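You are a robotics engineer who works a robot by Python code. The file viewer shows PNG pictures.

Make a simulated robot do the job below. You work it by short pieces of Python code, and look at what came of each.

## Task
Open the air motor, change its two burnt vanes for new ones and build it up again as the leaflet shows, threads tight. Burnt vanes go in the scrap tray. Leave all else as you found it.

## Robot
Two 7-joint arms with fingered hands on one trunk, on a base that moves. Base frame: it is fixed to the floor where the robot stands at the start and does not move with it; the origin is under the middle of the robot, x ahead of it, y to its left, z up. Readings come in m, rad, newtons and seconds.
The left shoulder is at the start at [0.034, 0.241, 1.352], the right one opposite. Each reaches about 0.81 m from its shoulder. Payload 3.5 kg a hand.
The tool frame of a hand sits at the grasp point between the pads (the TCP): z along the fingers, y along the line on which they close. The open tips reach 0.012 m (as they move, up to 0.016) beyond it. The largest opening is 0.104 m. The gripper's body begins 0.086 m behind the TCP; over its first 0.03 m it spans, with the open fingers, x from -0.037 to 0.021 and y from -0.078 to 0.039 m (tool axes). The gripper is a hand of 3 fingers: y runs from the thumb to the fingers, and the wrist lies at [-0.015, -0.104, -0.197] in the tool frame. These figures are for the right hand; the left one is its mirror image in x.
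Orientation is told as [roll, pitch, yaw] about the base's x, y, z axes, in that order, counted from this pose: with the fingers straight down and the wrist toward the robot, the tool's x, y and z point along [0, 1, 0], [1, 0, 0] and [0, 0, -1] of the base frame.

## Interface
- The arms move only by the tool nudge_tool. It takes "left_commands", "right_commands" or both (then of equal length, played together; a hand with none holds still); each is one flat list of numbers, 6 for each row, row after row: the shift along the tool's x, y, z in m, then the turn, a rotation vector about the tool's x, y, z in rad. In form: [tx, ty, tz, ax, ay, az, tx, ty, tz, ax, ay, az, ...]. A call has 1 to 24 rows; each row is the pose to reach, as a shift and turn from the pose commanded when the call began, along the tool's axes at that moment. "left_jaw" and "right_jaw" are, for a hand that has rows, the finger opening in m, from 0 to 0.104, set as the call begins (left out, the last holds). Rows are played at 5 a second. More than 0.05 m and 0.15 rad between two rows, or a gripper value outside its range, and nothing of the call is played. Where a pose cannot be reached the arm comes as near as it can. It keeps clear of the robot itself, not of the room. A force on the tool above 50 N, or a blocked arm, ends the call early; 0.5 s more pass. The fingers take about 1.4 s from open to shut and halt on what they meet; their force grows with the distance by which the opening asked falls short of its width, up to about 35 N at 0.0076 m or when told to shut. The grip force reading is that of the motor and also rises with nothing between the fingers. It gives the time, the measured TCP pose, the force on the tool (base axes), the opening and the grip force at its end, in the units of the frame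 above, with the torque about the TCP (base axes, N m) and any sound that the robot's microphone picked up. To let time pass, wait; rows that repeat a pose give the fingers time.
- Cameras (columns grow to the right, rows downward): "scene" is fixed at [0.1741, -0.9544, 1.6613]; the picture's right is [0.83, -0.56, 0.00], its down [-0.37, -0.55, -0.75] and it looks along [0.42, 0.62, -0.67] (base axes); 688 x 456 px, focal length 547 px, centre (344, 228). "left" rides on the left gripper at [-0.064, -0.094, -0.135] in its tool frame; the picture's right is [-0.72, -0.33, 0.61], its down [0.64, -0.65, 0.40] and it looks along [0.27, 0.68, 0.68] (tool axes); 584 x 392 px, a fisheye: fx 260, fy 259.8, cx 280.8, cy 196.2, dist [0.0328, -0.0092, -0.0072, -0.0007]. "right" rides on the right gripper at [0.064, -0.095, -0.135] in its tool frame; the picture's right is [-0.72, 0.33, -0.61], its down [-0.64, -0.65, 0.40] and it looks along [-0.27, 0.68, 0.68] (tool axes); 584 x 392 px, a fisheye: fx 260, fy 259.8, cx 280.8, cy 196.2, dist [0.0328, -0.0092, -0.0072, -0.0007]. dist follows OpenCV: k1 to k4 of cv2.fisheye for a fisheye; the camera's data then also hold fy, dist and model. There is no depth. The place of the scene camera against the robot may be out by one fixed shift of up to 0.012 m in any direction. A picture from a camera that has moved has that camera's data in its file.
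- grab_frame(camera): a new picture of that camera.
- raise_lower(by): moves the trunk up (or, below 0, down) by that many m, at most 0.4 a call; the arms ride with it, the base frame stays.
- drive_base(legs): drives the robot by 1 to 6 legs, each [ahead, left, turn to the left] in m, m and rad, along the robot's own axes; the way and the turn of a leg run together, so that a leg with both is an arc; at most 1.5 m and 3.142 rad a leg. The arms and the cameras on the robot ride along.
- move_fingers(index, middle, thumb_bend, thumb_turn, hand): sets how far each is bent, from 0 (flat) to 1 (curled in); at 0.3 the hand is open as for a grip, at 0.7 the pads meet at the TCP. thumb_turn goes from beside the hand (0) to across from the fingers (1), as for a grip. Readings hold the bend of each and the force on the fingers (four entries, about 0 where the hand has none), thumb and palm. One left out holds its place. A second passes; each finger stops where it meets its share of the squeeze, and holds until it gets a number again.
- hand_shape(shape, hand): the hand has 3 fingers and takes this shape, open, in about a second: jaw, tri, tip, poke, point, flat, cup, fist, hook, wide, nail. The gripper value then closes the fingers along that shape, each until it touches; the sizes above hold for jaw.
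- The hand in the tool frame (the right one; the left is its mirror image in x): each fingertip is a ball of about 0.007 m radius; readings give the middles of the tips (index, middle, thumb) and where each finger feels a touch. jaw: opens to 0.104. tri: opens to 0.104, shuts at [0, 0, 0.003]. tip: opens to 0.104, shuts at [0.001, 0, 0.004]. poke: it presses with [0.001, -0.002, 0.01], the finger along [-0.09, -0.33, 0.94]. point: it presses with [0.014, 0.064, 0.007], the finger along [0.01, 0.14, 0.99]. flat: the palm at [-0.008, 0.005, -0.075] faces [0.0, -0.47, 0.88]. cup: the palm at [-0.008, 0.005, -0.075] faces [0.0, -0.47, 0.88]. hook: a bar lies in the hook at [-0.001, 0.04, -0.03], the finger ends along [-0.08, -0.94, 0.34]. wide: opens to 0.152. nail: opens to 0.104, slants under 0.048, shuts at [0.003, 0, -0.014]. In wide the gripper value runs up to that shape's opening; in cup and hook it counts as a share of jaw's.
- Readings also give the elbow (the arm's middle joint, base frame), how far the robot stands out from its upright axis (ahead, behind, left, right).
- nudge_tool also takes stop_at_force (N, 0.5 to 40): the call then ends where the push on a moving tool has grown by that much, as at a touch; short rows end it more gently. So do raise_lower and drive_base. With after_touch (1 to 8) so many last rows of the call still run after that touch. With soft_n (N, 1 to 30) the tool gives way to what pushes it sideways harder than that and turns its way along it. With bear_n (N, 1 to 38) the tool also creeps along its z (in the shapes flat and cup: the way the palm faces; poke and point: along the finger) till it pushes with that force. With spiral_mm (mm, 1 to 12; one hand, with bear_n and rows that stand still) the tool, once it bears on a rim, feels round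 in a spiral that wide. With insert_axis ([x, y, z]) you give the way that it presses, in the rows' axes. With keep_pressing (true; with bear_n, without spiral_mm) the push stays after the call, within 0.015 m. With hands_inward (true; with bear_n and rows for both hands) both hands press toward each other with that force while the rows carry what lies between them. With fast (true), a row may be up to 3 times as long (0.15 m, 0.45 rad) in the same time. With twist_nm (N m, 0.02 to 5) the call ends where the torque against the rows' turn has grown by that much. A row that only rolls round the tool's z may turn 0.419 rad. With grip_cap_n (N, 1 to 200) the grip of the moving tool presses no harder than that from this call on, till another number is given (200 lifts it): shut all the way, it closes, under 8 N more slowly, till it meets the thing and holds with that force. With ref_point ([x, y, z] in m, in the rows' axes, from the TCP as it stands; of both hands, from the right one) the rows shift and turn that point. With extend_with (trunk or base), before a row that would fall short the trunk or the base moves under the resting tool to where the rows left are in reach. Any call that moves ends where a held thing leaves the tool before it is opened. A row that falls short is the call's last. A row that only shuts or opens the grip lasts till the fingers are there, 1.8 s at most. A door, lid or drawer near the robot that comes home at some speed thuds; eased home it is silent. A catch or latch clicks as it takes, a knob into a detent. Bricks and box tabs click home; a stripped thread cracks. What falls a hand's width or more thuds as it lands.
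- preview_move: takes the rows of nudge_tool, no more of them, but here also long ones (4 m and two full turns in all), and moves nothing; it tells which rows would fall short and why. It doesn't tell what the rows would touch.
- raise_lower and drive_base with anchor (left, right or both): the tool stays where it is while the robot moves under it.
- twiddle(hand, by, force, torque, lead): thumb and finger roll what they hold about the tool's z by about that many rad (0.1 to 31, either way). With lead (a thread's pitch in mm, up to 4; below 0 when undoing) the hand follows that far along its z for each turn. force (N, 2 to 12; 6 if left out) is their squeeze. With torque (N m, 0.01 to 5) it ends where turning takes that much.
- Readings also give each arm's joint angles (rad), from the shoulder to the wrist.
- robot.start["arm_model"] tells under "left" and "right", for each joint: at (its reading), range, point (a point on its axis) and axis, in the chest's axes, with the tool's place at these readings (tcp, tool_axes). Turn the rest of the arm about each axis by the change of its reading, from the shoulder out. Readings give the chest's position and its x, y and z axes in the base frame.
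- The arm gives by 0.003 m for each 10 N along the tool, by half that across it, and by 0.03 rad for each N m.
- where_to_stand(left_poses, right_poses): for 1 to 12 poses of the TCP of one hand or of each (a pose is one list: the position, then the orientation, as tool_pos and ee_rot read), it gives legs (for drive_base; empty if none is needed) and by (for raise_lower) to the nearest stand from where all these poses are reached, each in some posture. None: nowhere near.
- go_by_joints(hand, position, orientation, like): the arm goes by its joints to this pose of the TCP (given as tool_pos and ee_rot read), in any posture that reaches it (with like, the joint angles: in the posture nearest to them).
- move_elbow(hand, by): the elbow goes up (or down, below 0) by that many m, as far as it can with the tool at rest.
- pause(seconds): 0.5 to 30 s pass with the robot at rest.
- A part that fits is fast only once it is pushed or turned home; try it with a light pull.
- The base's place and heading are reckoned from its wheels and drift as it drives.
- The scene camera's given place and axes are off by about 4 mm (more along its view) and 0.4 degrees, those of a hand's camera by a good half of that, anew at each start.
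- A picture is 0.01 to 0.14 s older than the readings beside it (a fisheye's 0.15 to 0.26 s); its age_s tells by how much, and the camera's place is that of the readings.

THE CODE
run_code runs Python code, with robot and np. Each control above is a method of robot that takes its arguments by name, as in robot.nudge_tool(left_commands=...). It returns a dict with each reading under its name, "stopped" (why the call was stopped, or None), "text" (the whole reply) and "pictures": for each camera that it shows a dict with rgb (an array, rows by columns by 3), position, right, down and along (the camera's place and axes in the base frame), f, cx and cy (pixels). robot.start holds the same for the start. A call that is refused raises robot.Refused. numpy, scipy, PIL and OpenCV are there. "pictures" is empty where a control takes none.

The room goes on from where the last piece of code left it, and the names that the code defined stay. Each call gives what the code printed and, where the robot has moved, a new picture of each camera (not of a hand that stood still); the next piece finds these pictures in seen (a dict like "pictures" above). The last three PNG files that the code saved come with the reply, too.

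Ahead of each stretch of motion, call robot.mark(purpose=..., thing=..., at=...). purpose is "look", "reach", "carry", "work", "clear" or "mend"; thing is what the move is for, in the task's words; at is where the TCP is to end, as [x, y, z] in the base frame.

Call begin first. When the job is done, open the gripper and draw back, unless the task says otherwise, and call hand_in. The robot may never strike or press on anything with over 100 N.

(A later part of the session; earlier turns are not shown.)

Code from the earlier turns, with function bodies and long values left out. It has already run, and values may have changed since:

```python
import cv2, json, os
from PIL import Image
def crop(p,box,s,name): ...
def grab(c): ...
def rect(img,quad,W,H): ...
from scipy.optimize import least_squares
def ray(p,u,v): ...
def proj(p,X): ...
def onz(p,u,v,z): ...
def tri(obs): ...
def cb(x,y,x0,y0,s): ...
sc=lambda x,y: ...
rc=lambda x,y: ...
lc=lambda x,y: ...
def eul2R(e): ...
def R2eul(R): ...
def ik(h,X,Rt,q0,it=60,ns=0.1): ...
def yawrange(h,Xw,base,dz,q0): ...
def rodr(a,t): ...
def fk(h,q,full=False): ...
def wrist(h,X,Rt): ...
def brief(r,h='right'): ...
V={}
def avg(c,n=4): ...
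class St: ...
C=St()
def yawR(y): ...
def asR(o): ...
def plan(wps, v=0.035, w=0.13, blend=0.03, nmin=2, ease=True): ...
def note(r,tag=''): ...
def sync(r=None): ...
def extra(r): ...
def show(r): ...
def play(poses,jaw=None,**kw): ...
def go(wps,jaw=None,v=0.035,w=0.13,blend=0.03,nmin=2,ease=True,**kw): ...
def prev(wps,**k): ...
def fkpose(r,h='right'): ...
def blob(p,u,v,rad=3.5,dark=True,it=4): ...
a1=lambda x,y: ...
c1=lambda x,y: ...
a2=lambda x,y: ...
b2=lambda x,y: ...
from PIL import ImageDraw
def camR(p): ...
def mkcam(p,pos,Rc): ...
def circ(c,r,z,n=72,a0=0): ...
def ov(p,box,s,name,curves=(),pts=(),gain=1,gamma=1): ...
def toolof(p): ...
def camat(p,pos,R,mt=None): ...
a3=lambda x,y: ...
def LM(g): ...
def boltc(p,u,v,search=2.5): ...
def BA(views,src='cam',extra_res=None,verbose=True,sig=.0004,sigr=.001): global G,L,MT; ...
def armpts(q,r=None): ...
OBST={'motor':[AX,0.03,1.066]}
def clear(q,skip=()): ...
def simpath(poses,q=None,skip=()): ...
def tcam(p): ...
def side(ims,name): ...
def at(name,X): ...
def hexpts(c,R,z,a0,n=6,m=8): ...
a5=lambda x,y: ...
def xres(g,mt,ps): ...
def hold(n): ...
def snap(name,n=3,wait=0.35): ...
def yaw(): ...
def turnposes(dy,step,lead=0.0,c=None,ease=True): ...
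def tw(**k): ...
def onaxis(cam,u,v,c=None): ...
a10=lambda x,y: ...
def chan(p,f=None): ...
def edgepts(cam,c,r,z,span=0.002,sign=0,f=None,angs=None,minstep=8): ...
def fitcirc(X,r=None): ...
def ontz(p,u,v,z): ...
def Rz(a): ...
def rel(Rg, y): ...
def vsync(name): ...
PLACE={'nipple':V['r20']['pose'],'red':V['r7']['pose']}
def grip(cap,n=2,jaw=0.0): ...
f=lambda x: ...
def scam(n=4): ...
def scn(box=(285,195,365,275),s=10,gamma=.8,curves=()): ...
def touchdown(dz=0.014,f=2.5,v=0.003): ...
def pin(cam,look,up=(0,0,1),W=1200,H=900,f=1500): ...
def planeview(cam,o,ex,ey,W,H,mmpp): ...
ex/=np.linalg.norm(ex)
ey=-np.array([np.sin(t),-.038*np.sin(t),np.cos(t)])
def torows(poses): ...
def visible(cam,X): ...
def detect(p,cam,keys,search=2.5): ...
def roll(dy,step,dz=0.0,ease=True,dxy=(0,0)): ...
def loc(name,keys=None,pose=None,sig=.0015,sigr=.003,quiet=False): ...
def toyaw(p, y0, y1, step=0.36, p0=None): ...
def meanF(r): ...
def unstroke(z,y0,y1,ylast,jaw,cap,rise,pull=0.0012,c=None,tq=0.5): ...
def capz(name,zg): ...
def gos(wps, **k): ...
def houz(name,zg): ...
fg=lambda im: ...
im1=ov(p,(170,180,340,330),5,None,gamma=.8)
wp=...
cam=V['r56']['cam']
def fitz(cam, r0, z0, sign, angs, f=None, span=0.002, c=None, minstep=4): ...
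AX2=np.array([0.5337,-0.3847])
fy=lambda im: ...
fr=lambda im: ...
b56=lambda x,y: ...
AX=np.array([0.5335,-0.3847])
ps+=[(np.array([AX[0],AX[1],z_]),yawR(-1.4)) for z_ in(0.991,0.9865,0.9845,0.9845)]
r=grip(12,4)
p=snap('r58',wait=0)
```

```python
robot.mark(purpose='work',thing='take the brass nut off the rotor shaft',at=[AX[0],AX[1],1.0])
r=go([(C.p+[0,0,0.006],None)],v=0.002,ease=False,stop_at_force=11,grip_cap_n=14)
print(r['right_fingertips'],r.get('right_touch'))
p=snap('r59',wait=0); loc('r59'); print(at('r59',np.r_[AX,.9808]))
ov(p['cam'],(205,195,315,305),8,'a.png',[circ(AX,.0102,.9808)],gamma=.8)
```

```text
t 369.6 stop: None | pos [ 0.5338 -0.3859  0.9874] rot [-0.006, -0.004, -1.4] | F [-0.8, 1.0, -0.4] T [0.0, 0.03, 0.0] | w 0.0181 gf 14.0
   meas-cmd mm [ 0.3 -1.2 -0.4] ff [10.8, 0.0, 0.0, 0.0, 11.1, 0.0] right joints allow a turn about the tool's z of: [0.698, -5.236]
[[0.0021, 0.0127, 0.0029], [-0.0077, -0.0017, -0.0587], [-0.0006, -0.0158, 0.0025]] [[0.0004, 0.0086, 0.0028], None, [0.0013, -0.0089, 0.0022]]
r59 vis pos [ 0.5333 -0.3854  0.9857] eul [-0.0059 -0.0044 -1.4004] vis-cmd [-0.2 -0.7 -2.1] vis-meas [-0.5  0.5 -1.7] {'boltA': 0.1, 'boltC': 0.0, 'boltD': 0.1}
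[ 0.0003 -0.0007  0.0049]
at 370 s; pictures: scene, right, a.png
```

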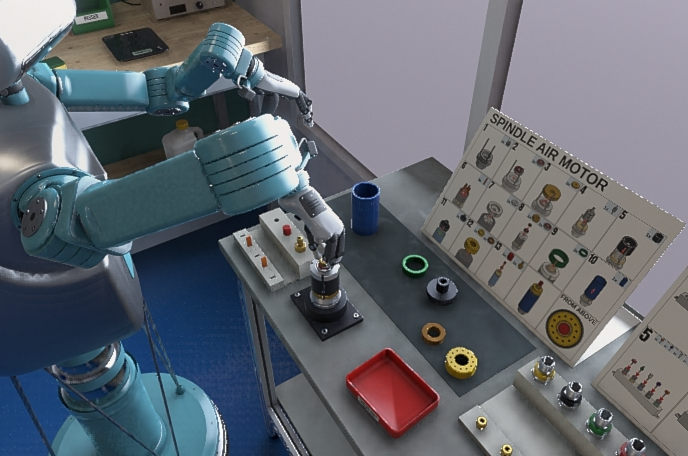

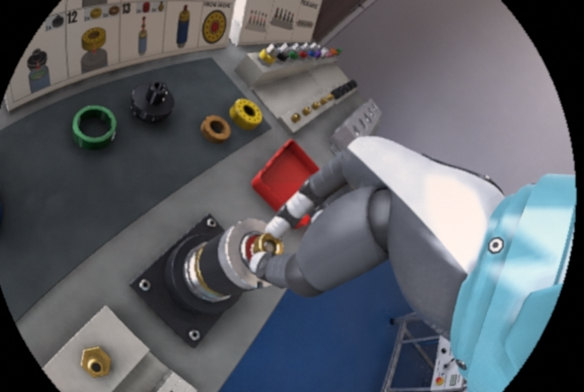

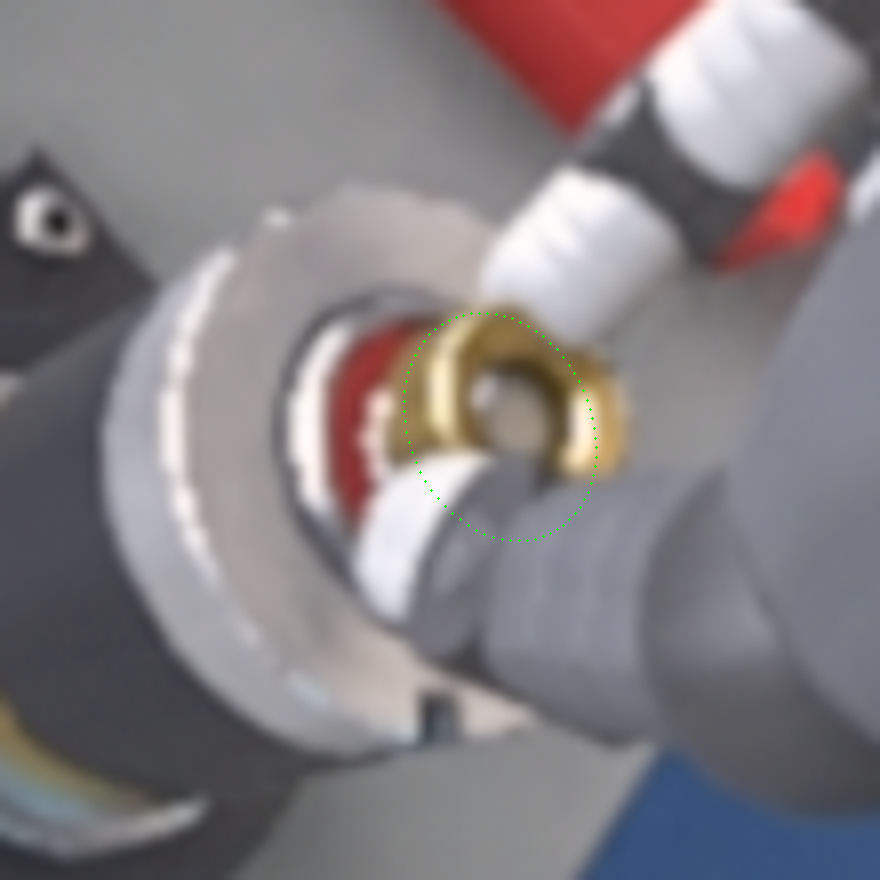

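```python
C.p=C.p+[0,-0.0005,0]; OBST['motor']=[AX,0.026,0.982]
robot.mark(purpose='carry',thing='brass collar to the mat',at=[0.655,-0.27,0.864])
for y,X_ in((0.3,(0.655,-0.27)),):
    wp=[(C.p+[0,0,0.03],None),((0.60,-0.32,1.01),-0.3),((X_[0],X_[1],0.94),y),((X_[0],X_[1],0.858),y)]
    print(simpath(plan(wp))); rr=prev(wp)
if 'every row' in rr['text']:
    r=go([(C.p+[0,0,0.012],None)],v=0.006,ease=False,stop_at_force=5,grip_cap_n=8)
    wp[-1]=((X_[0],X_[1],0.872),y)
    r=go(wp,blend=0.04)
    r=touchdown(0.014,f=2.5); print(r['right_fingertips'],r.get('right_touch'))
    p=snap('r60',wait=0); loc('r60'); ov(p,(190,190,320,320),7,'a.png',gamma=.8)
```

```text
(array([-1.0843,  2.4436,  0.6752,  1.8616,  0.7572, -0.5241,  1.4374]), np.float64(5.07047954044581e-06), (np.float64(0.003), 'housing', 14))
18 rows: every row is in reach
right fingertips at the last pose, as now bent (base frame): [[0.667, -0.265, 0.855], [0.656, -0.279, 0.917], [0.641, -0.275, 0.856]]
t 370.6 stop: None | pos [ 0.5333 -0.3843  0.9998] rot [-0.004, -0.003, -1.4] | F [0.6, 0.5, 0.5] T [0.0, 0.03, -0.01] | w 0.0158 gf 7.9
   meas-cmd mm [-0.2  0.9  0. ] ff [6.6, 0.0, 0.0, 0.0, 6.6, 0.0] right joints allow a turn about the tool's z of: [0.698, -5.236]
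t 374.5 stop: None | pos [ 0.6557 -0.2696  0.8709] rot [-0.004, 0.002, 0.295] | F [-0.9, 0.0, -0.3] T [-0.02, 0.03, -0.02] | w 0.0171 gf 7.6
   meas-cmd mm [ 0.7  0.4 -1.1] ff [6.6, 0.0, 0.0, 0.0, 6.7, 0.0] right joints allow a turn about the tool's z of: [0.524, -0.349]
t 375.9 stop: stopped in row 5 (right hand): the force on the tool changed by as much as was asked; the commanded pose now lies on the row's line, as far along as the tool got | pos [ 0.6558 -0.2701  0.8651] rot [-0.004, 0.002, 0.295] | F [0.6, 0.6, 0.6] T [0.02, 0.03, -0.02] | w 0.0166 gf 8.1
   meas-cmd mm [0. 0. 0.] ff [6.7, 0.0, 0.1, 0.0, 7.1, 0.0] right joints allow a turn about the tool's z of: [0.524, -0.349] / stopped in row 5 (right hand): the force on the tool changed by as much as was asked; the commanded pose now lies on the row's line, as far along as the tool got
[[0.0002, 0.0137, 0.0033], [-0.0077, -0.0017, -0.0587], [-0.0002, -0.0141, 0.0038]] [[0.0, 0.0087, 0.0043], None, [0.0009, -0.0112, 0.004]]
r60 vis pos [ 0.6558 -0.2706  0.8647] eul [-0.0042  0.0019  0.2952] vis-cmd [ 0.  -0.5 -0.4] vis-meas [ 0.  -0.5 -0.4] {'hole1': 0.0}
at 376 s; pictures: scene, right, a.png
```

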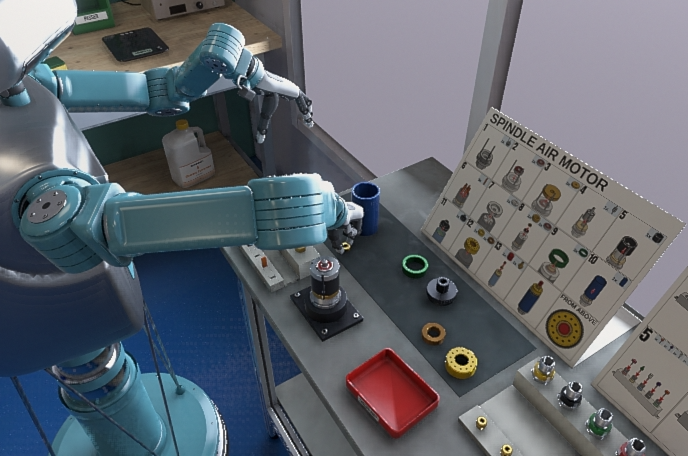

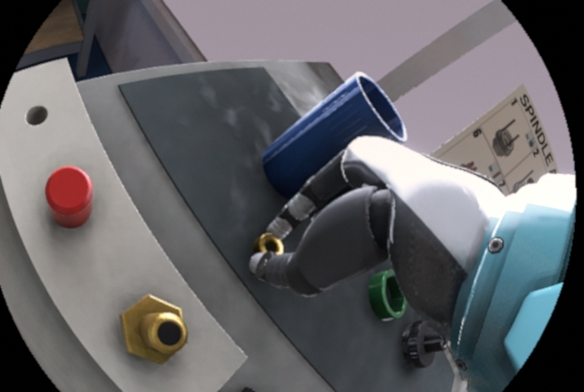

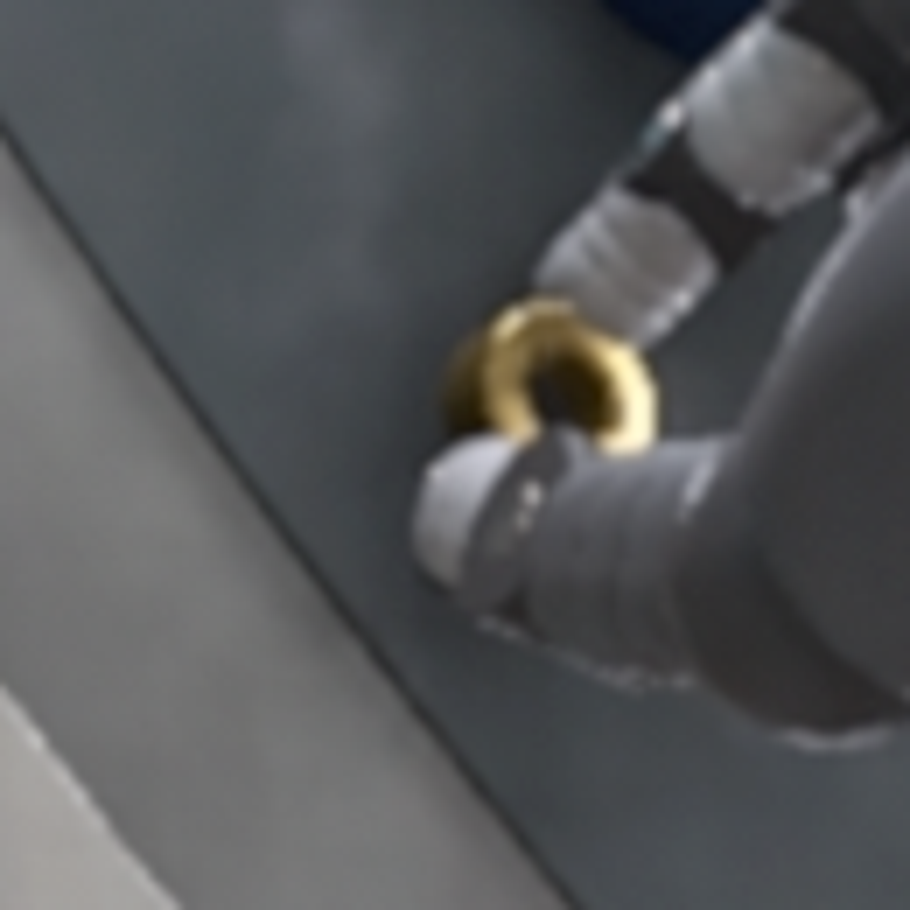

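```python
PLACE['collar']=(C.p.copy(),C.R.copy())
robot.mark(purpose='clear',thing='brass collar',at=[0.652,-0.272,0.90])
r=play(hold(2)+plan([(C.p+[0,0,0.015],None),(C.p+[-0.004,-0.002,0.035],None)],v=0.018,ease=False,blend=0),jaw=0.032)
p=snap('r61',wait=0); im1=ov(p,(190,190,320,320),7,'a.png',gamma=.8)
robot.mark(purpose='reach',thing='rear end plate with its bearing',at=[AX[0],AX[1],0.968])
wp=[((0.635,-0.29,0.98),0.25),((AX[0]+.02,AX[1]+.02,1.025),0.0),((AX[0],AX[1],1.005),0.0)]
print(simpath(plan(wp)))
r=go(wp,blend=0.04)
r=robot.hand_shape(shape='tri',hand='right'); note(r)
p=snap('r62',n=8,wait=0); loc('r62'); vsync('r62')
cv=[circ(AX,.025,.971),circ(AX,.025,.957),circ(AX,.025,.917),circ(AX,.005,.9812),circ(AX,.015,.972)]
ov(p['cam'],(180,210,290,305),11,'b.png',cv,gamma=.8)
```

```text
t 378.1 stop: None | pos [ 0.65   -0.272   0.8985] rot [-0.004, 0.002, 0.295] | F [-1.0, 0.3, 0.2] T [0.02, 0.04, -0.03] | w 0.0332 gf 0.0
   meas-cmd mm [-1.8  0.1 -1.6] ff [0.1, 0.0, 0.1, 0.0, 0.1, 0.1] right joints allow a turn about the tool's z of: [0.873, -0.349]
(array([-0.1413,  1.7311,  0.3462,  2.4066,  1.1646, -1.1086,  1.0341]), np.float64(2.1164921780506625e-06), (np.float64(0.013), 'housing', 14))
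t 380.4 stop: None | pos [ 0.5323 -0.386   1.0048] rot [0.002, 0.001, 0.01] | F [-0.4, 0.3, -0.3] T [0.01, -0.04, 0.01] | w 0.0331 gf 0.1
   meas-cmd mm [-1.2 -1.3 -0.2] ff [0.1, 0.0, 0.0, 0.1, 0.1, 0.1] right joints allow a turn about the tool's z of: [2.094, -3.84]
r62 vis pos [ 0.5334 -0.3871  1.0045] eul [0.0009 0.0026 0.0082] vis-cmd [-0.1 -2.4 -0.5] vis-meas [ 0.6 -1.1 -0.3] {'boltA': 0.1, 'boltB': 0.1, 'boltD': 0.0, 'hole1': 0.1, 'slot3': 0.2, 'slot5': 0.0}
at 381 s; pictures: scene, right, a.png, b.png
```

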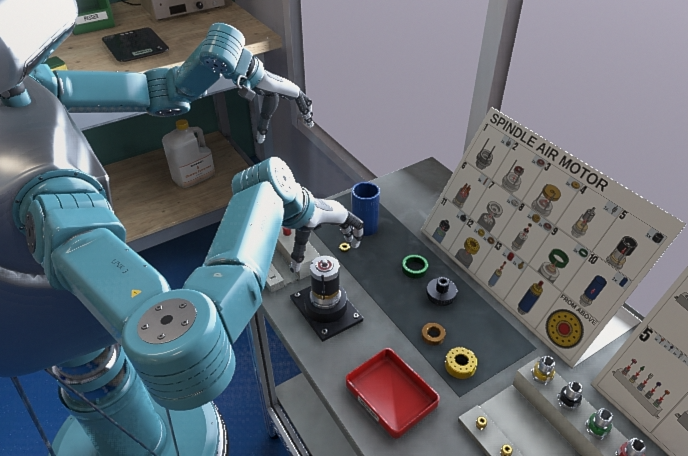

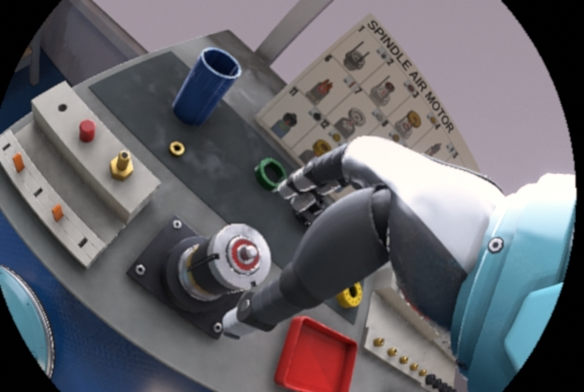

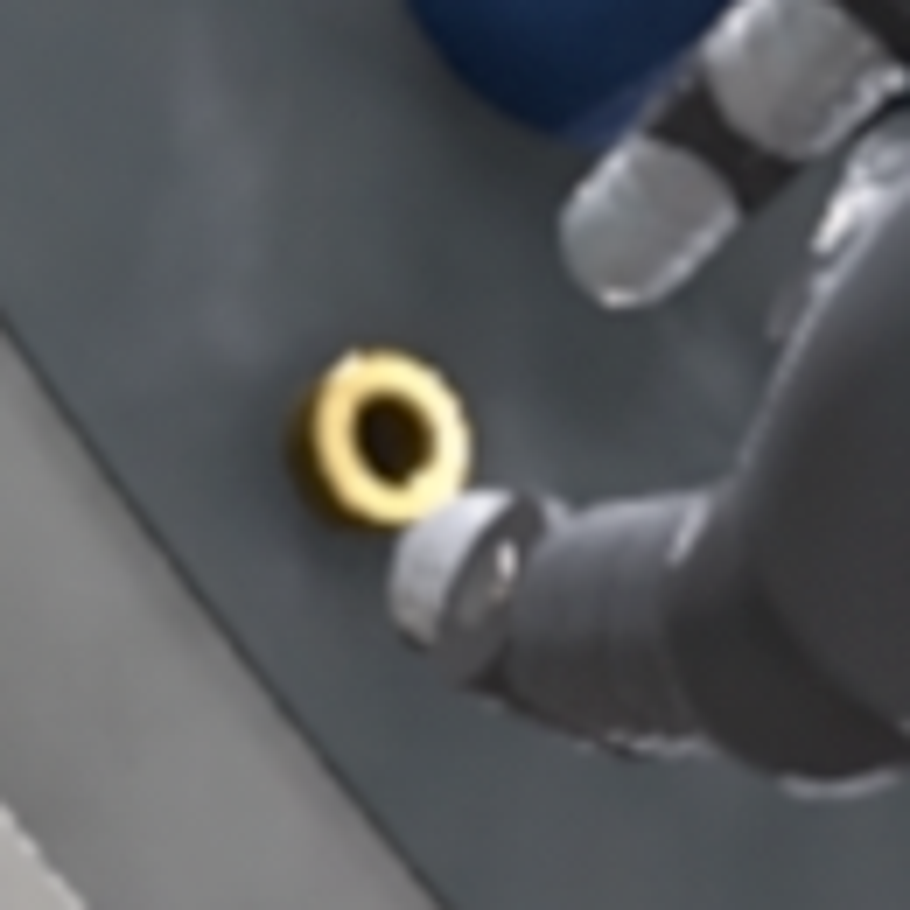

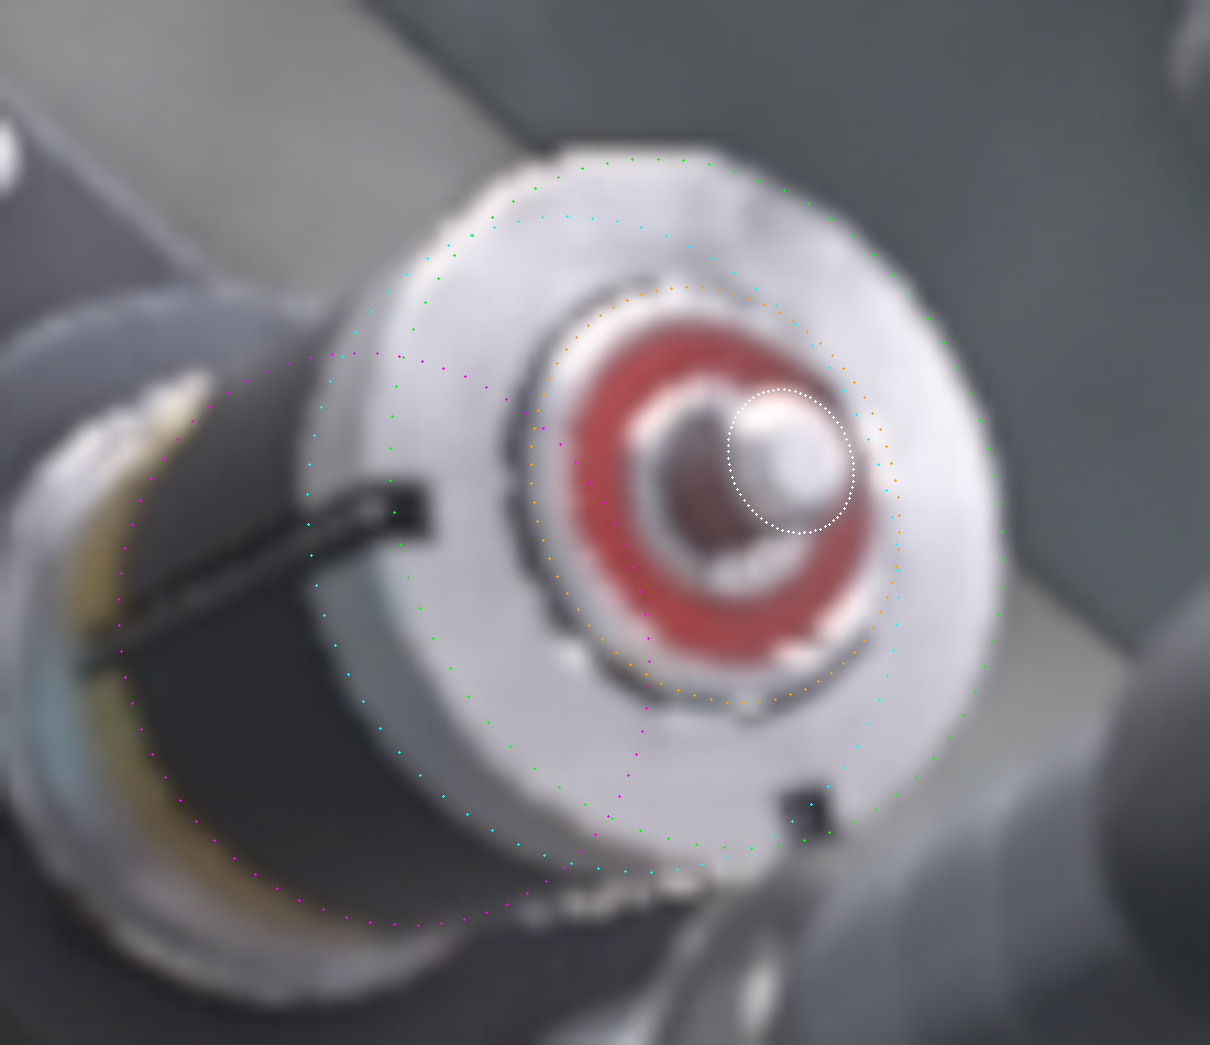

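```python
r=gos([((AX[0],AX[1],0.99),0.0),((AX[0],AX[1],0.9675),0.0)],v=0.012,jaw=0.066,blend=0.01)
p=snap('r63',wait=0); loc('r63')
e=V['r63']['pose'][0]-np.r_[AX,0.9675]; print(e)
if np.abs(e[:2]).max()>0.0007: r=play([(C.p-np.r_[e[:2],0],C.R)]*5,jaw=0.0,grip_cap_n=14)
else: r=grip(14,5)
print(r['right_fingertips'],r.get('right_touch'))
p=snap('r64',n=6,wait=0); loc('r64'); print(at('r64',np.r_[AX,.9702]))
robot.mark(purpose='work',thing='lift off the rear end plate with its bearing',at=[AX[0],AX[1],1.0])
r=gos([(C.p+[0,0,0.033],None)],v=0.005,stop_at_force=14)
print(r['right_fingertips'],r.get('right_touch'))
p=snap('r65',n=6,wait=0); loc('r65')
side([ov(V['r64']['cam'],(190,190,330,320),6,None,gamma=.8),ov(p['cam'],(180,190,330,320),6,None,gamma=.8)],'a.png')
scn((295,225,360,305),12).save('b.png')
```

```text
t 382.8 stop: None | pos [ 0.5341 -0.385   0.9666] rot [0.002, 0.005, -0.002] | F [0.2, -0.6, -0.9] T [0.0, 0.03, -0.01] | w 0.0655 gf 0.2
   meas-cmd mm [ 0.6 -0.3 -0.9] ff [0.0, 0.0, 0.0, 0.0, 0.0, 0.0] right joints allow a turn about the tool's z of: [2.094, -3.84]
r63 vis pos [ 0.5335 -0.3844  0.9672] eul [ 0.0014  0.0046 -0.0007] vis-cmd [ 0.   0.3 -0.3] vis-meas [-0.6  0.6  0.6] {'boltA': 0.0, 'boltB': 0.1, 'boltD': 0.1, 'hole1': 0.0, 'slot3': 0.2, 'slot5': 0.2}
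[ 0.      0.0003 -0.0003]
t 384.6 stop: None | pos [ 0.5342 -0.3849  0.9669] rot [0.002, 0.003, -0.002] | F [0.6, -0.2, -0.1] T [0.01, -0.04, 0.0] | w 0.042 gf 14.3
   meas-cmd mm [ 0.7 -0.2 -0.6] ff [7.0, 6.5, 0.0, 0.0, 13.1, 0.0] right joints allow a turn about the tool's z of: [2.094, -3.84]
   tips [[0.0084, 0.0277, 0.0042], [-0.0087, 0.0284, 0.0045], [0.0004, -0.0303, 0.0026]] touch [[0.0067, 0.0233, 0.004], [-0.0067, 0.0235, 0.0047], [0.0, -0.0268, 0.003]]
[[0.0084, 0.0277, 0.0042], [-0.0087, 0.0284, 0.0045], [0.0004, -0.0303, 0.0026]] [[0.0067, 0.0233, 0.004], [-0.0067, 0.0235, 0.0047], [0.0, -0.0268, 0.003]]
r64 vis pos [ 0.5342 -0.3848  0.9661] eul [ 0.0021  0.0032 -0.0007] vis-cmd [ 0.7 -0.1 -1.4] vis-meas [-0.   0.1 -0.8] {'boltA': 0.1, 'boltB': 0.1, 'boltD': 0.2, 'hole1': 0.1, 'slot3': 0.2, 'slot5': 0.2}
[ 0.0001 -0.0007 -0.0041]
t 386.9 stop: None | pos [ 0.5339 -0.385   0.9998] rot [0.002, 0.005, -0.002] | F [0.8, 0.1, -0.7] T [0.03, -0.02, -0.01] | w 0.0409 gf 14.4
   meas-cmd mm [ 0.4 -0.3 -0.7] ff [7.5, 6.7, 0.0, 0.0, 13.5, 0.0] right joints allow a turn about the tool's z of: [2.094, -3.84]
[[0.009, 0.0265, 0.0033], [-0.0087, 0.0284, 0.0045], [0.0011, -0.0312, 0.0027]] [[0.007, 0.023, 0.0041], [-0.0073, 0.0234, 0.0039], [0.0014, -0.027, 0.0033]]
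r65 vis pos [ 0.5346 -0.3837  0.9989] eul [ 0.002   0.0053 -0.0003] vis-cmd [ 1.1  1.  -1.6] vis-meas [ 0.7  1.3 -0.9] {'boltA': 0.1, 'boltB': 0.2, 'boltD': 0.2, 'hole1': 0.0, 'slot3': 0.1, 'slot5': 0.1}
at 387 s; pictures: scene, right, a.png, b.png
```

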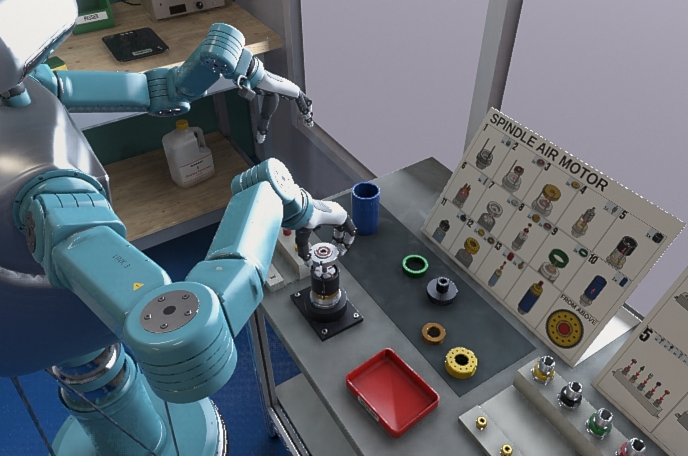

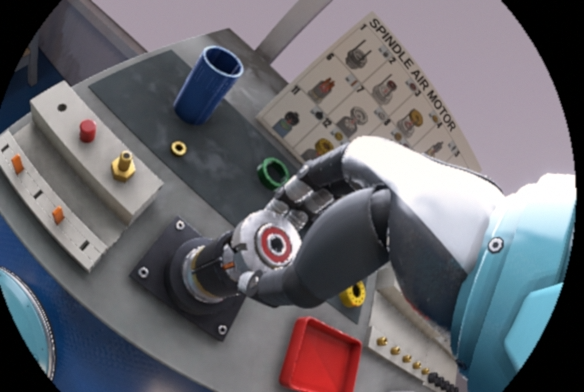

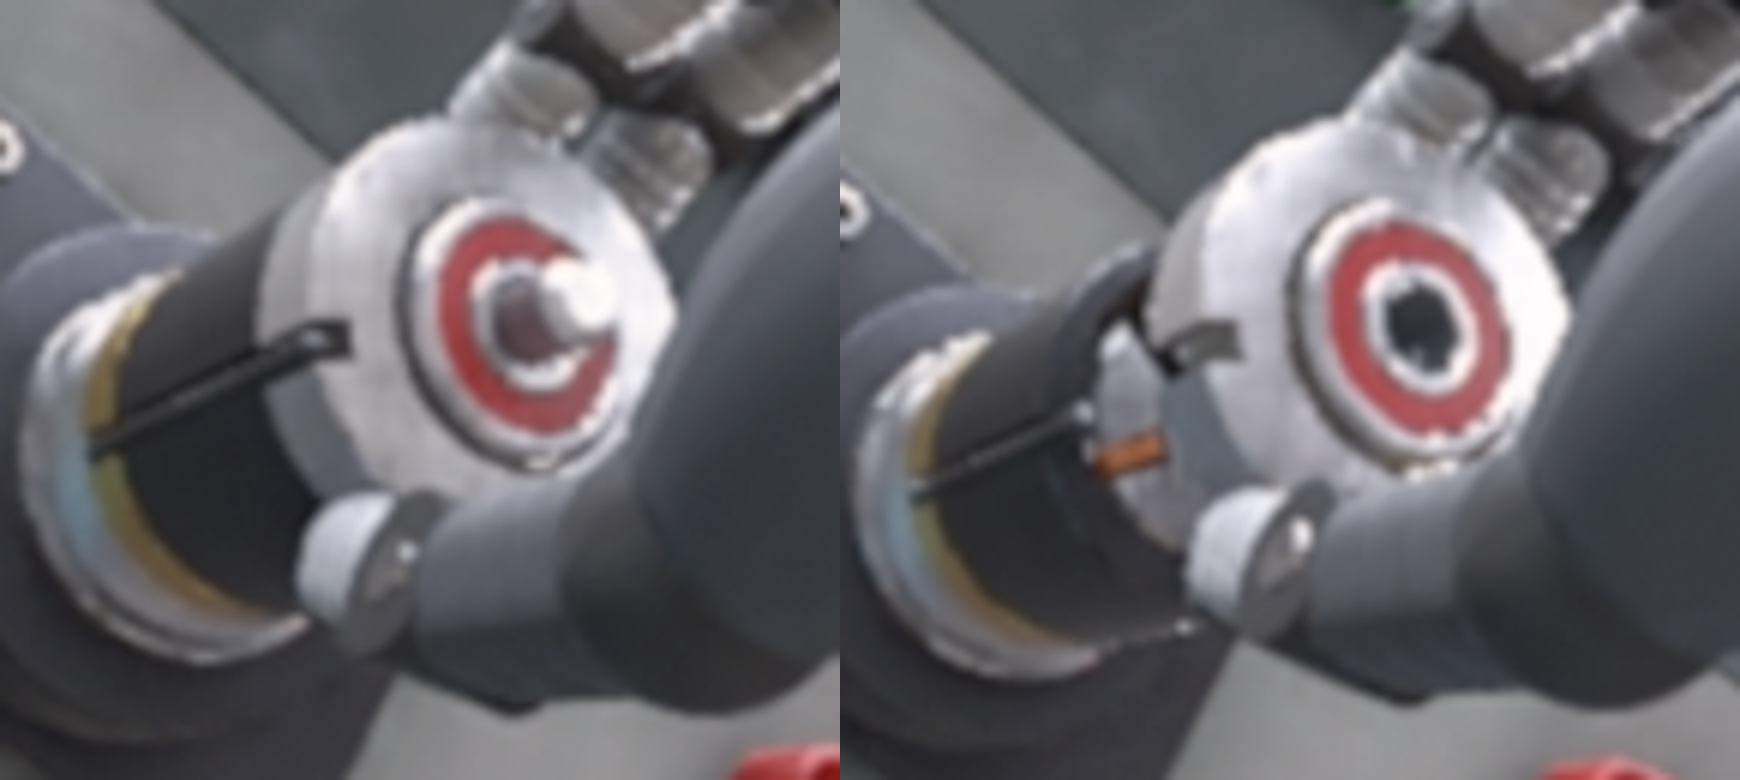

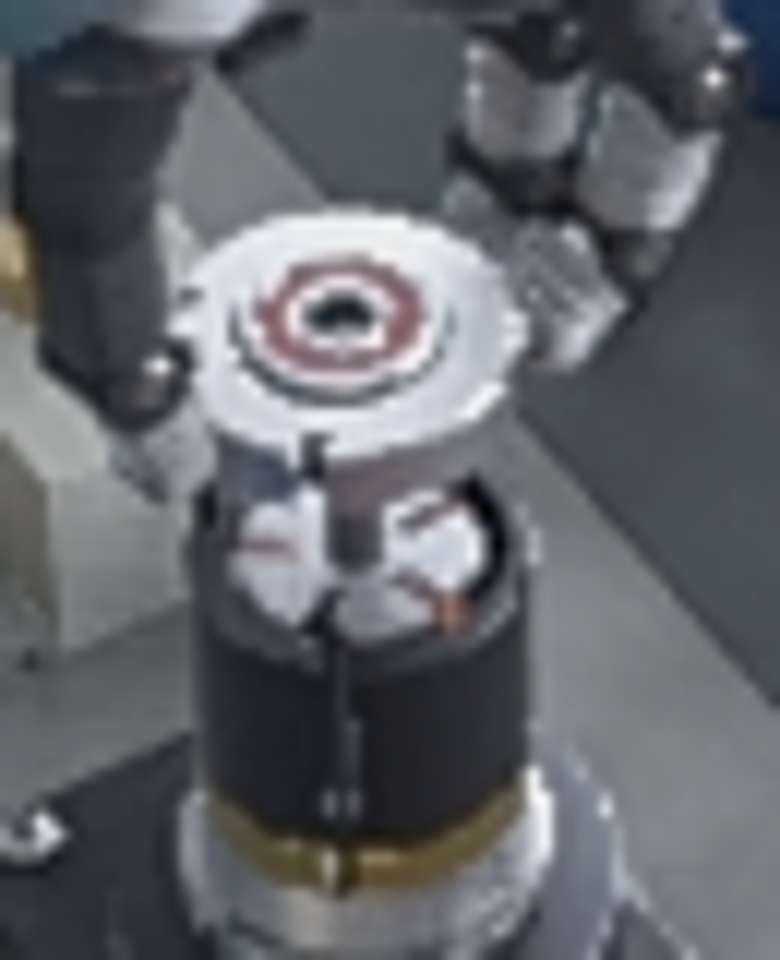

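```python
vsync('r65')
robot.mark(purpose='carry',thing='rear end plate to the mat',at=[0.675,-0.335,0.864])
wp=[((0.61,-0.35,1.015),0.0),((0.675,-0.335,0.94),0.0),((0.675,-0.335,0.858),0.0)]
print(simpath(plan(wp))); rr=prev(wp)
if 'every row' in rr['text']:
    wp[-1]=((0.675,-0.335,0.871),0.0)
    r=go(wp,blend=0.05)
    r=touchdown(0.014,f=3); print(r['right_fingertips'],r.get('right_touch'))
    p=snap('r66',wait=0); loc('r66'); ov(p,(180,190,330,320),6,'a.png',gamma=.8)
```

```text
(array([-1.0378,  2.3926,  0.6093,  1.8139,  0.79  , -0.6083,  1.5965]), np.float64(3.0301460075624355e-06), (np.float64(0.018), 'motor', 8))
10 rows: every row is in reach
right fingertips at the last pose, as now bent (base frame): [[0.702, -0.327, 0.856], [0.703, -0.345, 0.856], [0.644, -0.335, 0.857]]
t 389.1 stop: None | pos [ 0.6747 -0.3353  0.8721] rot [-0.005, -0.003, -0.003] | F [0.3, 0.6, -0.9] T [0.0, 0.0, -0.03] | w 0.0406 gf 14.1
   meas-cmd mm [-0.3 -0.3  1.1] ff [6.8, 6.5, 0.1, 0.0, 12.3, 0.0] right joints allow a turn about the tool's z of: [0.873, -0.524]
t 390.8 stop: stopped in row 5 (right hand): the force on the tool changed by as much as was asked; the commanded pose now lies on the row's line, as far along as the tool got | pos [ 0.6738 -0.3357  0.8635] rot [-0.005, -0.003, -0.003] | F [-0.2, -0.2, -0.4] T [0.03, -0.01, 0.0] | w 0.0404 gf 13.7
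   meas-cmd mm [0. 0. 0.] ff [6.8, 6.0, 0.0, 0.1, 12.6, 0.0] right joints allow a turn about the tool's z of: [0.698, -0.524] / stopped in row 5 (right hand): the force on the tool changed by as much as was asked; the commanded pose now lies on the row's line, as far along as the tool got
[[0.0085, 0.0259, 0.0038], [-0.0091, 0.0276, 0.0042], [-0.0008, -0.0289, 0.0035]] [[0.006, 0.0228, 0.0053], [-0.0065, 0.0231, 0.0042], [-0.0004, -0.0278, 0.0031]]
no landmarks
at 391 s; pictures: scene, right, a.png
```

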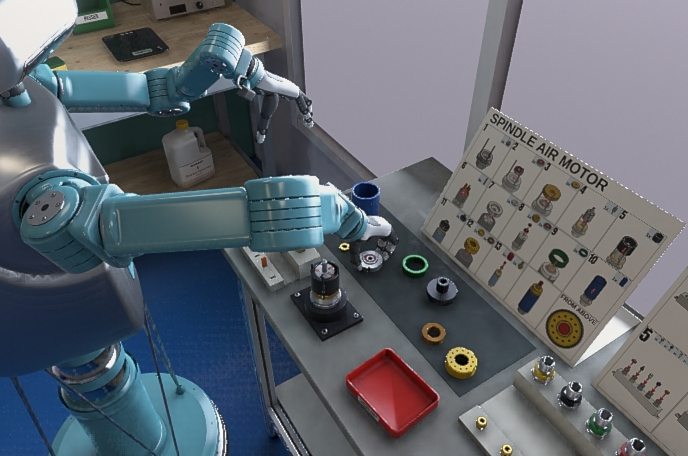

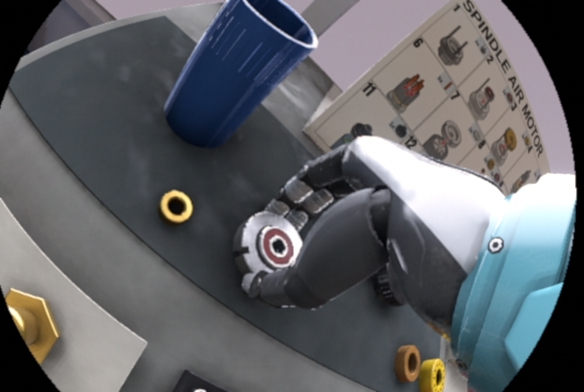

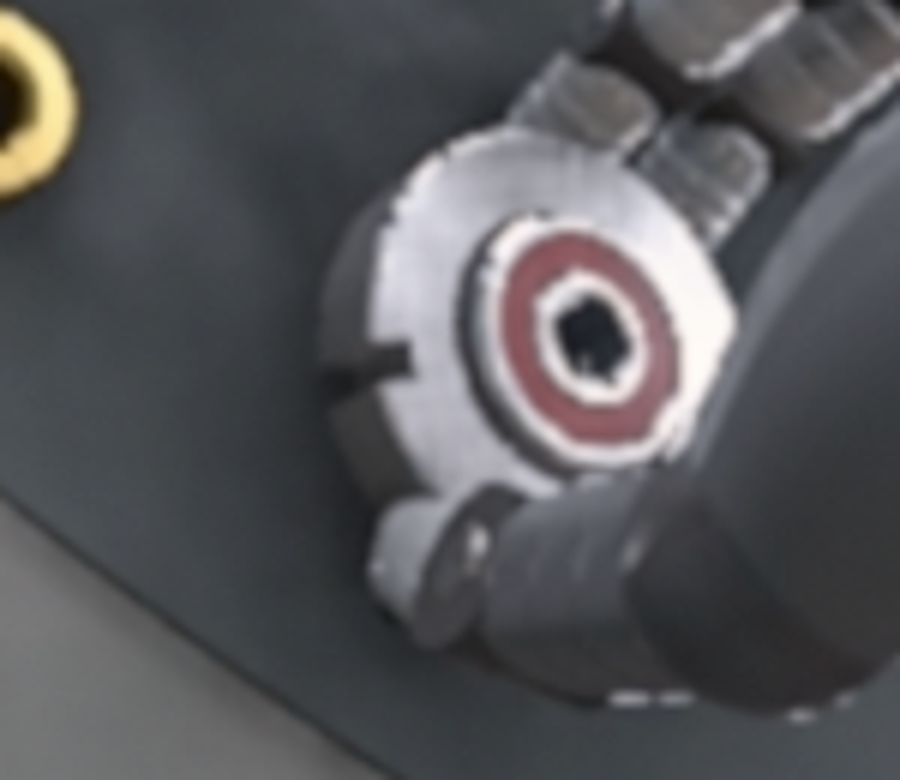

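```python
PLACE['plate']=(C.p.copy(),C.R.copy())
robot.mark(purpose='clear',thing='rear end plate',at=[0.674,-0.336,0.90])
r=play([(C.p+[0,0,0.0005],C.R)]*2+plan([(C.p+[0,0,0.035],None)],v=0.018,ease=False),jaw=0.066)
p=snap('r67',wait=0); ov(p,(180,190,330,320),6,'a.png',gamma=.8)
robot.mark(purpose='reach',thing='black cylinder round the rotor',at=[AX[0],AX[1],0.95])
wp=[((0.665,-0.34,0.97),0.),((AX[0]+.03,AX[1]+.01,1.015),0.0),((AX[0],AX[1],1.0),0.0),((AX[0],AX[1],0.985),0.0)]
print(simpath(plan(wp)))
r=gos(wp,blend=0.03,jaw=0.07)
p=snap('r68',n=10,wait=0); loc('r68'); vsync('r68')
ov(p['cam'],(195,210,290,300),13,'b.png',gamma=.7)
scn((303,255,348,295),24,gamma=.8).save('c.png')
```

```text
t 393.1 stop: None | pos [ 0.6753 -0.3356  0.8994] rot [-0.005, -0.003, -0.004] | F [0.3, 0.0, -0.5] T [0.0, 0.01, 0.02] | w 0.0667 gf 0.1
   meas-cmd mm [1.5 0.1 0.9] ff [0.0, 0.0, 0.1, 0.0, 0.1, 0.0] right joints allow a turn about the tool's z of: [0.873, -0.349]
(array([-0.1599,  1.7399,  0.2809,  2.4149,  1.0856, -1.0587,  1.0787]), np.float64(8.820250540122566e-07), (np.float64(0.044), 'motor', 14))
t 395.5 stop: None | pos [ 0.5324 -0.3848  0.9833] rot [0.004, -0.003, -0.002] | F [0.4, 0.8, -0.2] T [0.01, -0.02, 0.0] | w 0.07 gf 0.1
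   meas-cmd mm [-1.1 -0.1 -1.7] ff [0.1, 0.0, 0.1, 0.0, 0.0, 0.1] right joints allow a turn about the tool's z of: [2.094, -3.84]
r68 vis pos [ 0.5327 -0.3847  0.9847] eul [ 0.0047 -0.0037 -0.0002] vis-cmd [-0.8  0.  -0.3] vis-meas [0.3 0.1 1.4] {'boltA': 0.0, 'boltB': 0.1, 'boltD': 0.1, 'hole1': 0.1, 'slot3': 0.1, 'slot5': 0.1}
at 396 s; pictures: scene, right, a.png, b.png, c.png
```

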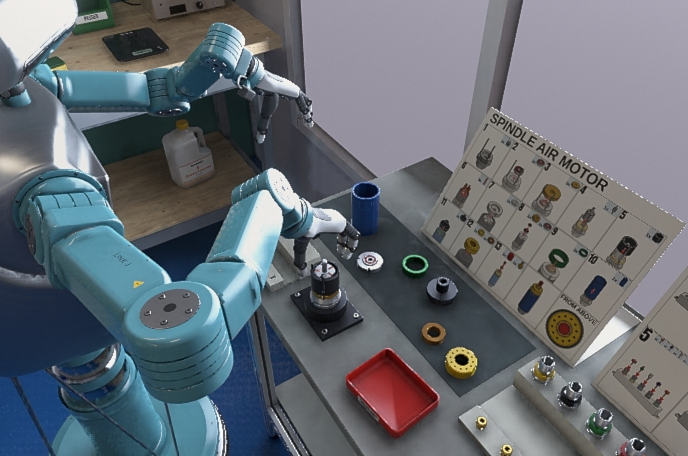

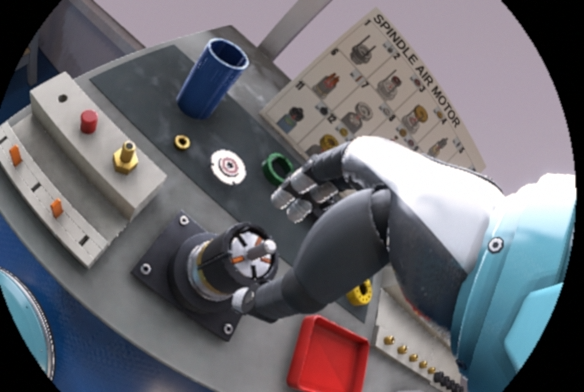

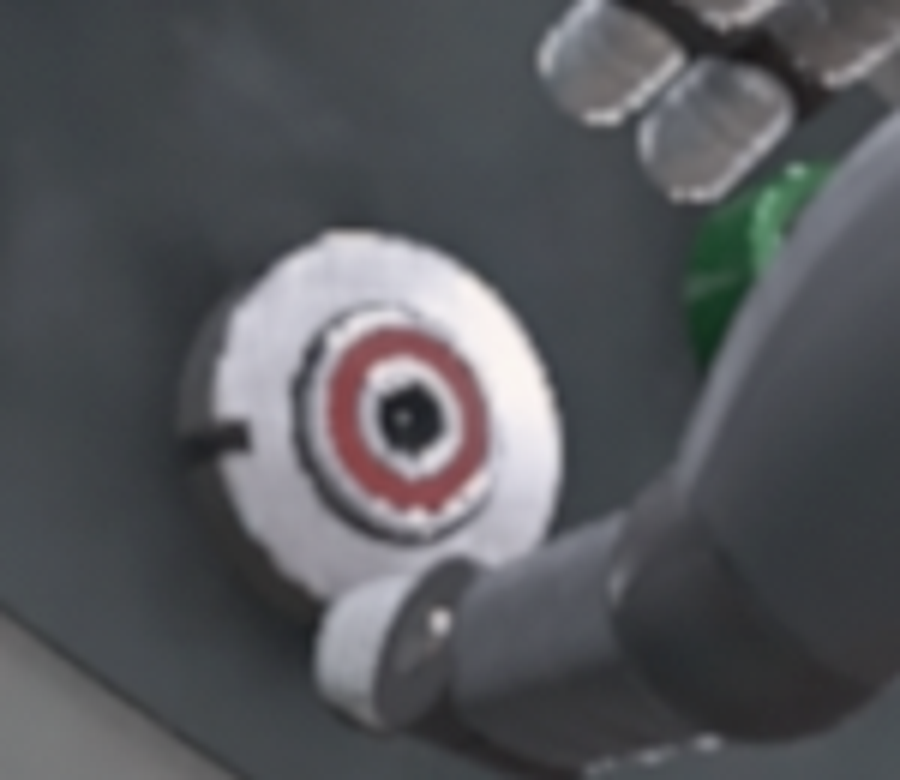

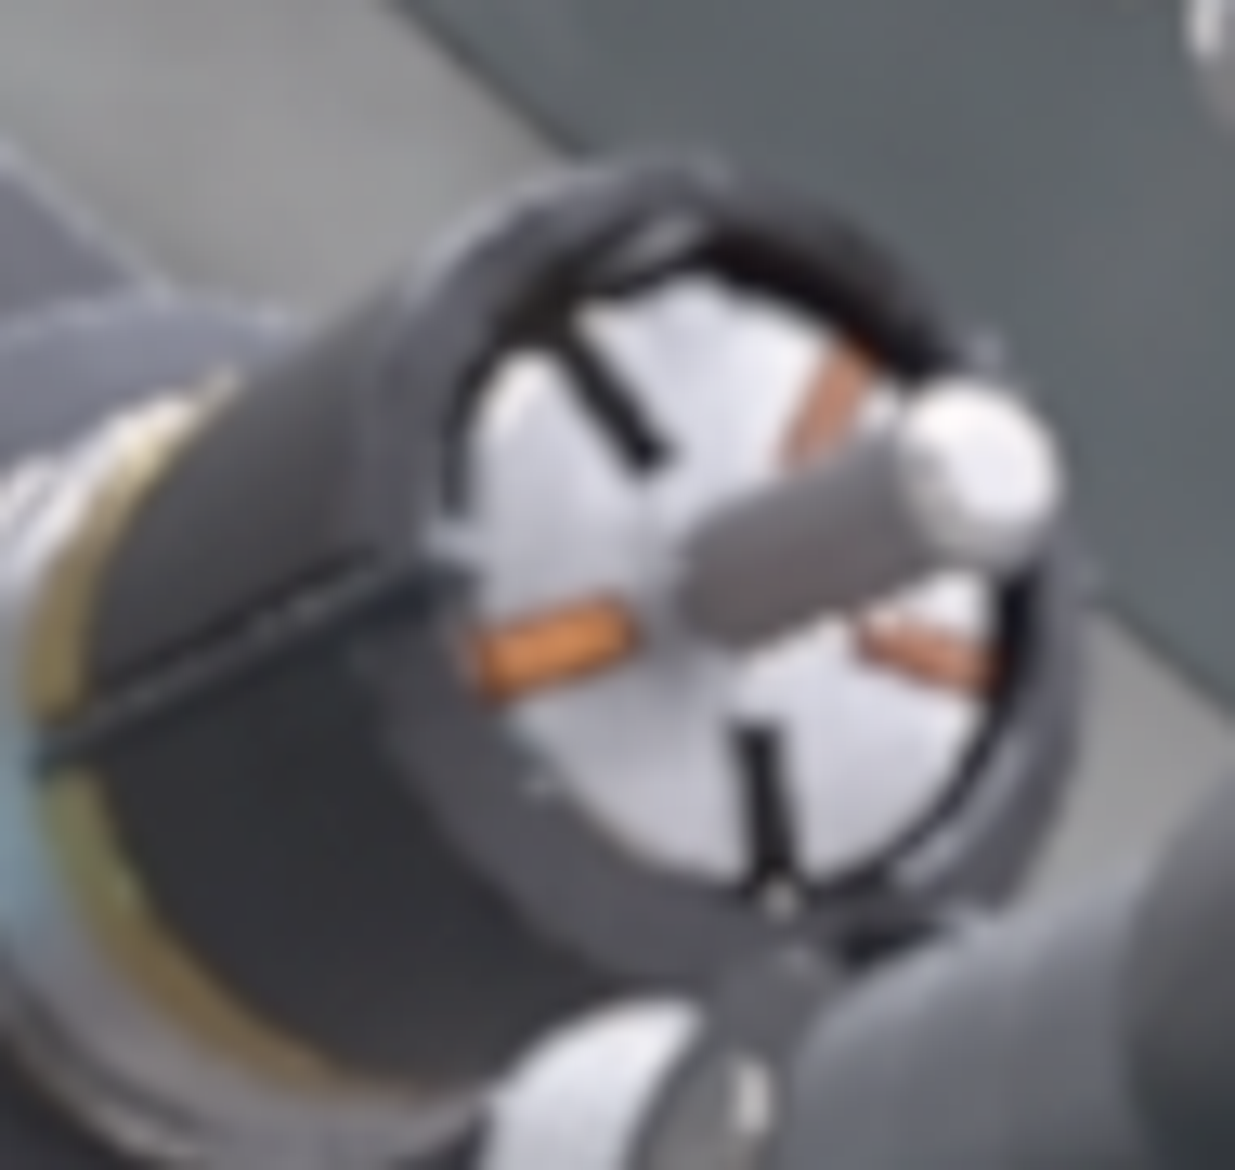

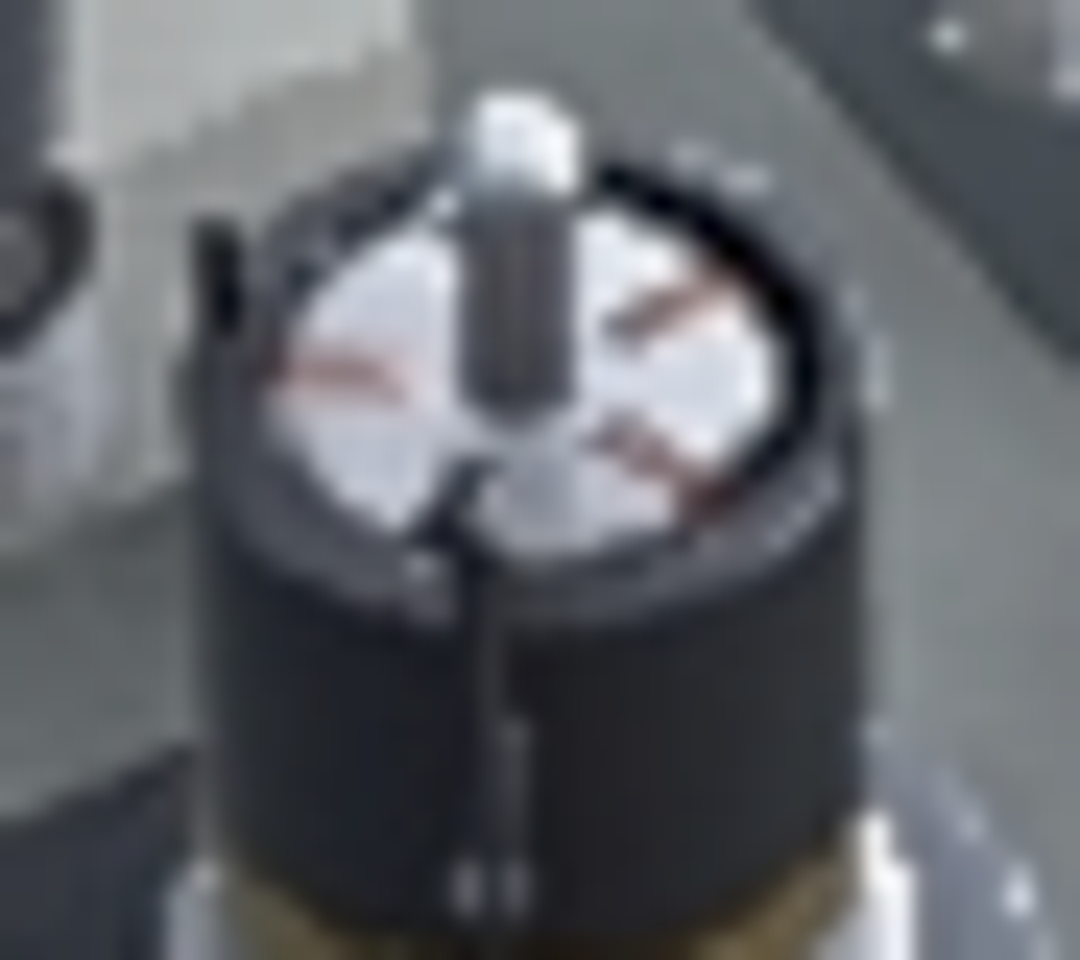

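```python
def top(cam,z,c=None,half=0.03,n=900,gamma=.7,grid=True):
    c=AX if c is None else c
    im=planeview(cam,np.r_[c[:2],z],[0,-1,0],[-1,0,0],n,n,2*half/n)   # up = +x, right = -y
    im=Image.fromarray(np.clip(255*(im/255.)**gamma,0,255).astype(np.uint8)); d=ImageDraw.Draw(im)
    if grid:
        for rr in np.arange(0.005,half,0.005):
            for a in np.radians(np.arange(0,360,10)):
                u,v=n/2-rr*np.sin(a)*n/2/half,n/2-rr*np.cos(a)*n/2/half; d.ellipse([u-1,v-1,u+1,v+1],fill='lime' if round(np.degrees(a))%90 else 'red')
    return im
side([top(V['r68']['cam'],0.957),top(scam(8),0.957)],'a.png')
ims=[]
for v in('r40','r41','r55'):
    p=V[v]; cam=camat(p,np.array(p['r']['right_tool_pos']),eul2R(p['r']['right_ee_rot']))
    im=planeview(cam,np.array([0.823,-0.527,0.855])-ey*0.165+ex*0.0,ex,ey,1800,750,0.00023).astype(np.float32)
    im=im+1.0*(im-cv2.GaussianBlur(im,(0,0),5)); ims.append(np.clip((im-10)*1.6,0,255).astype(np.uint8))
Image.fromarray(np.vstack(ims[1:])).save('b.png')
```

```text
at 396 s; pictures: a.png, b.png
```

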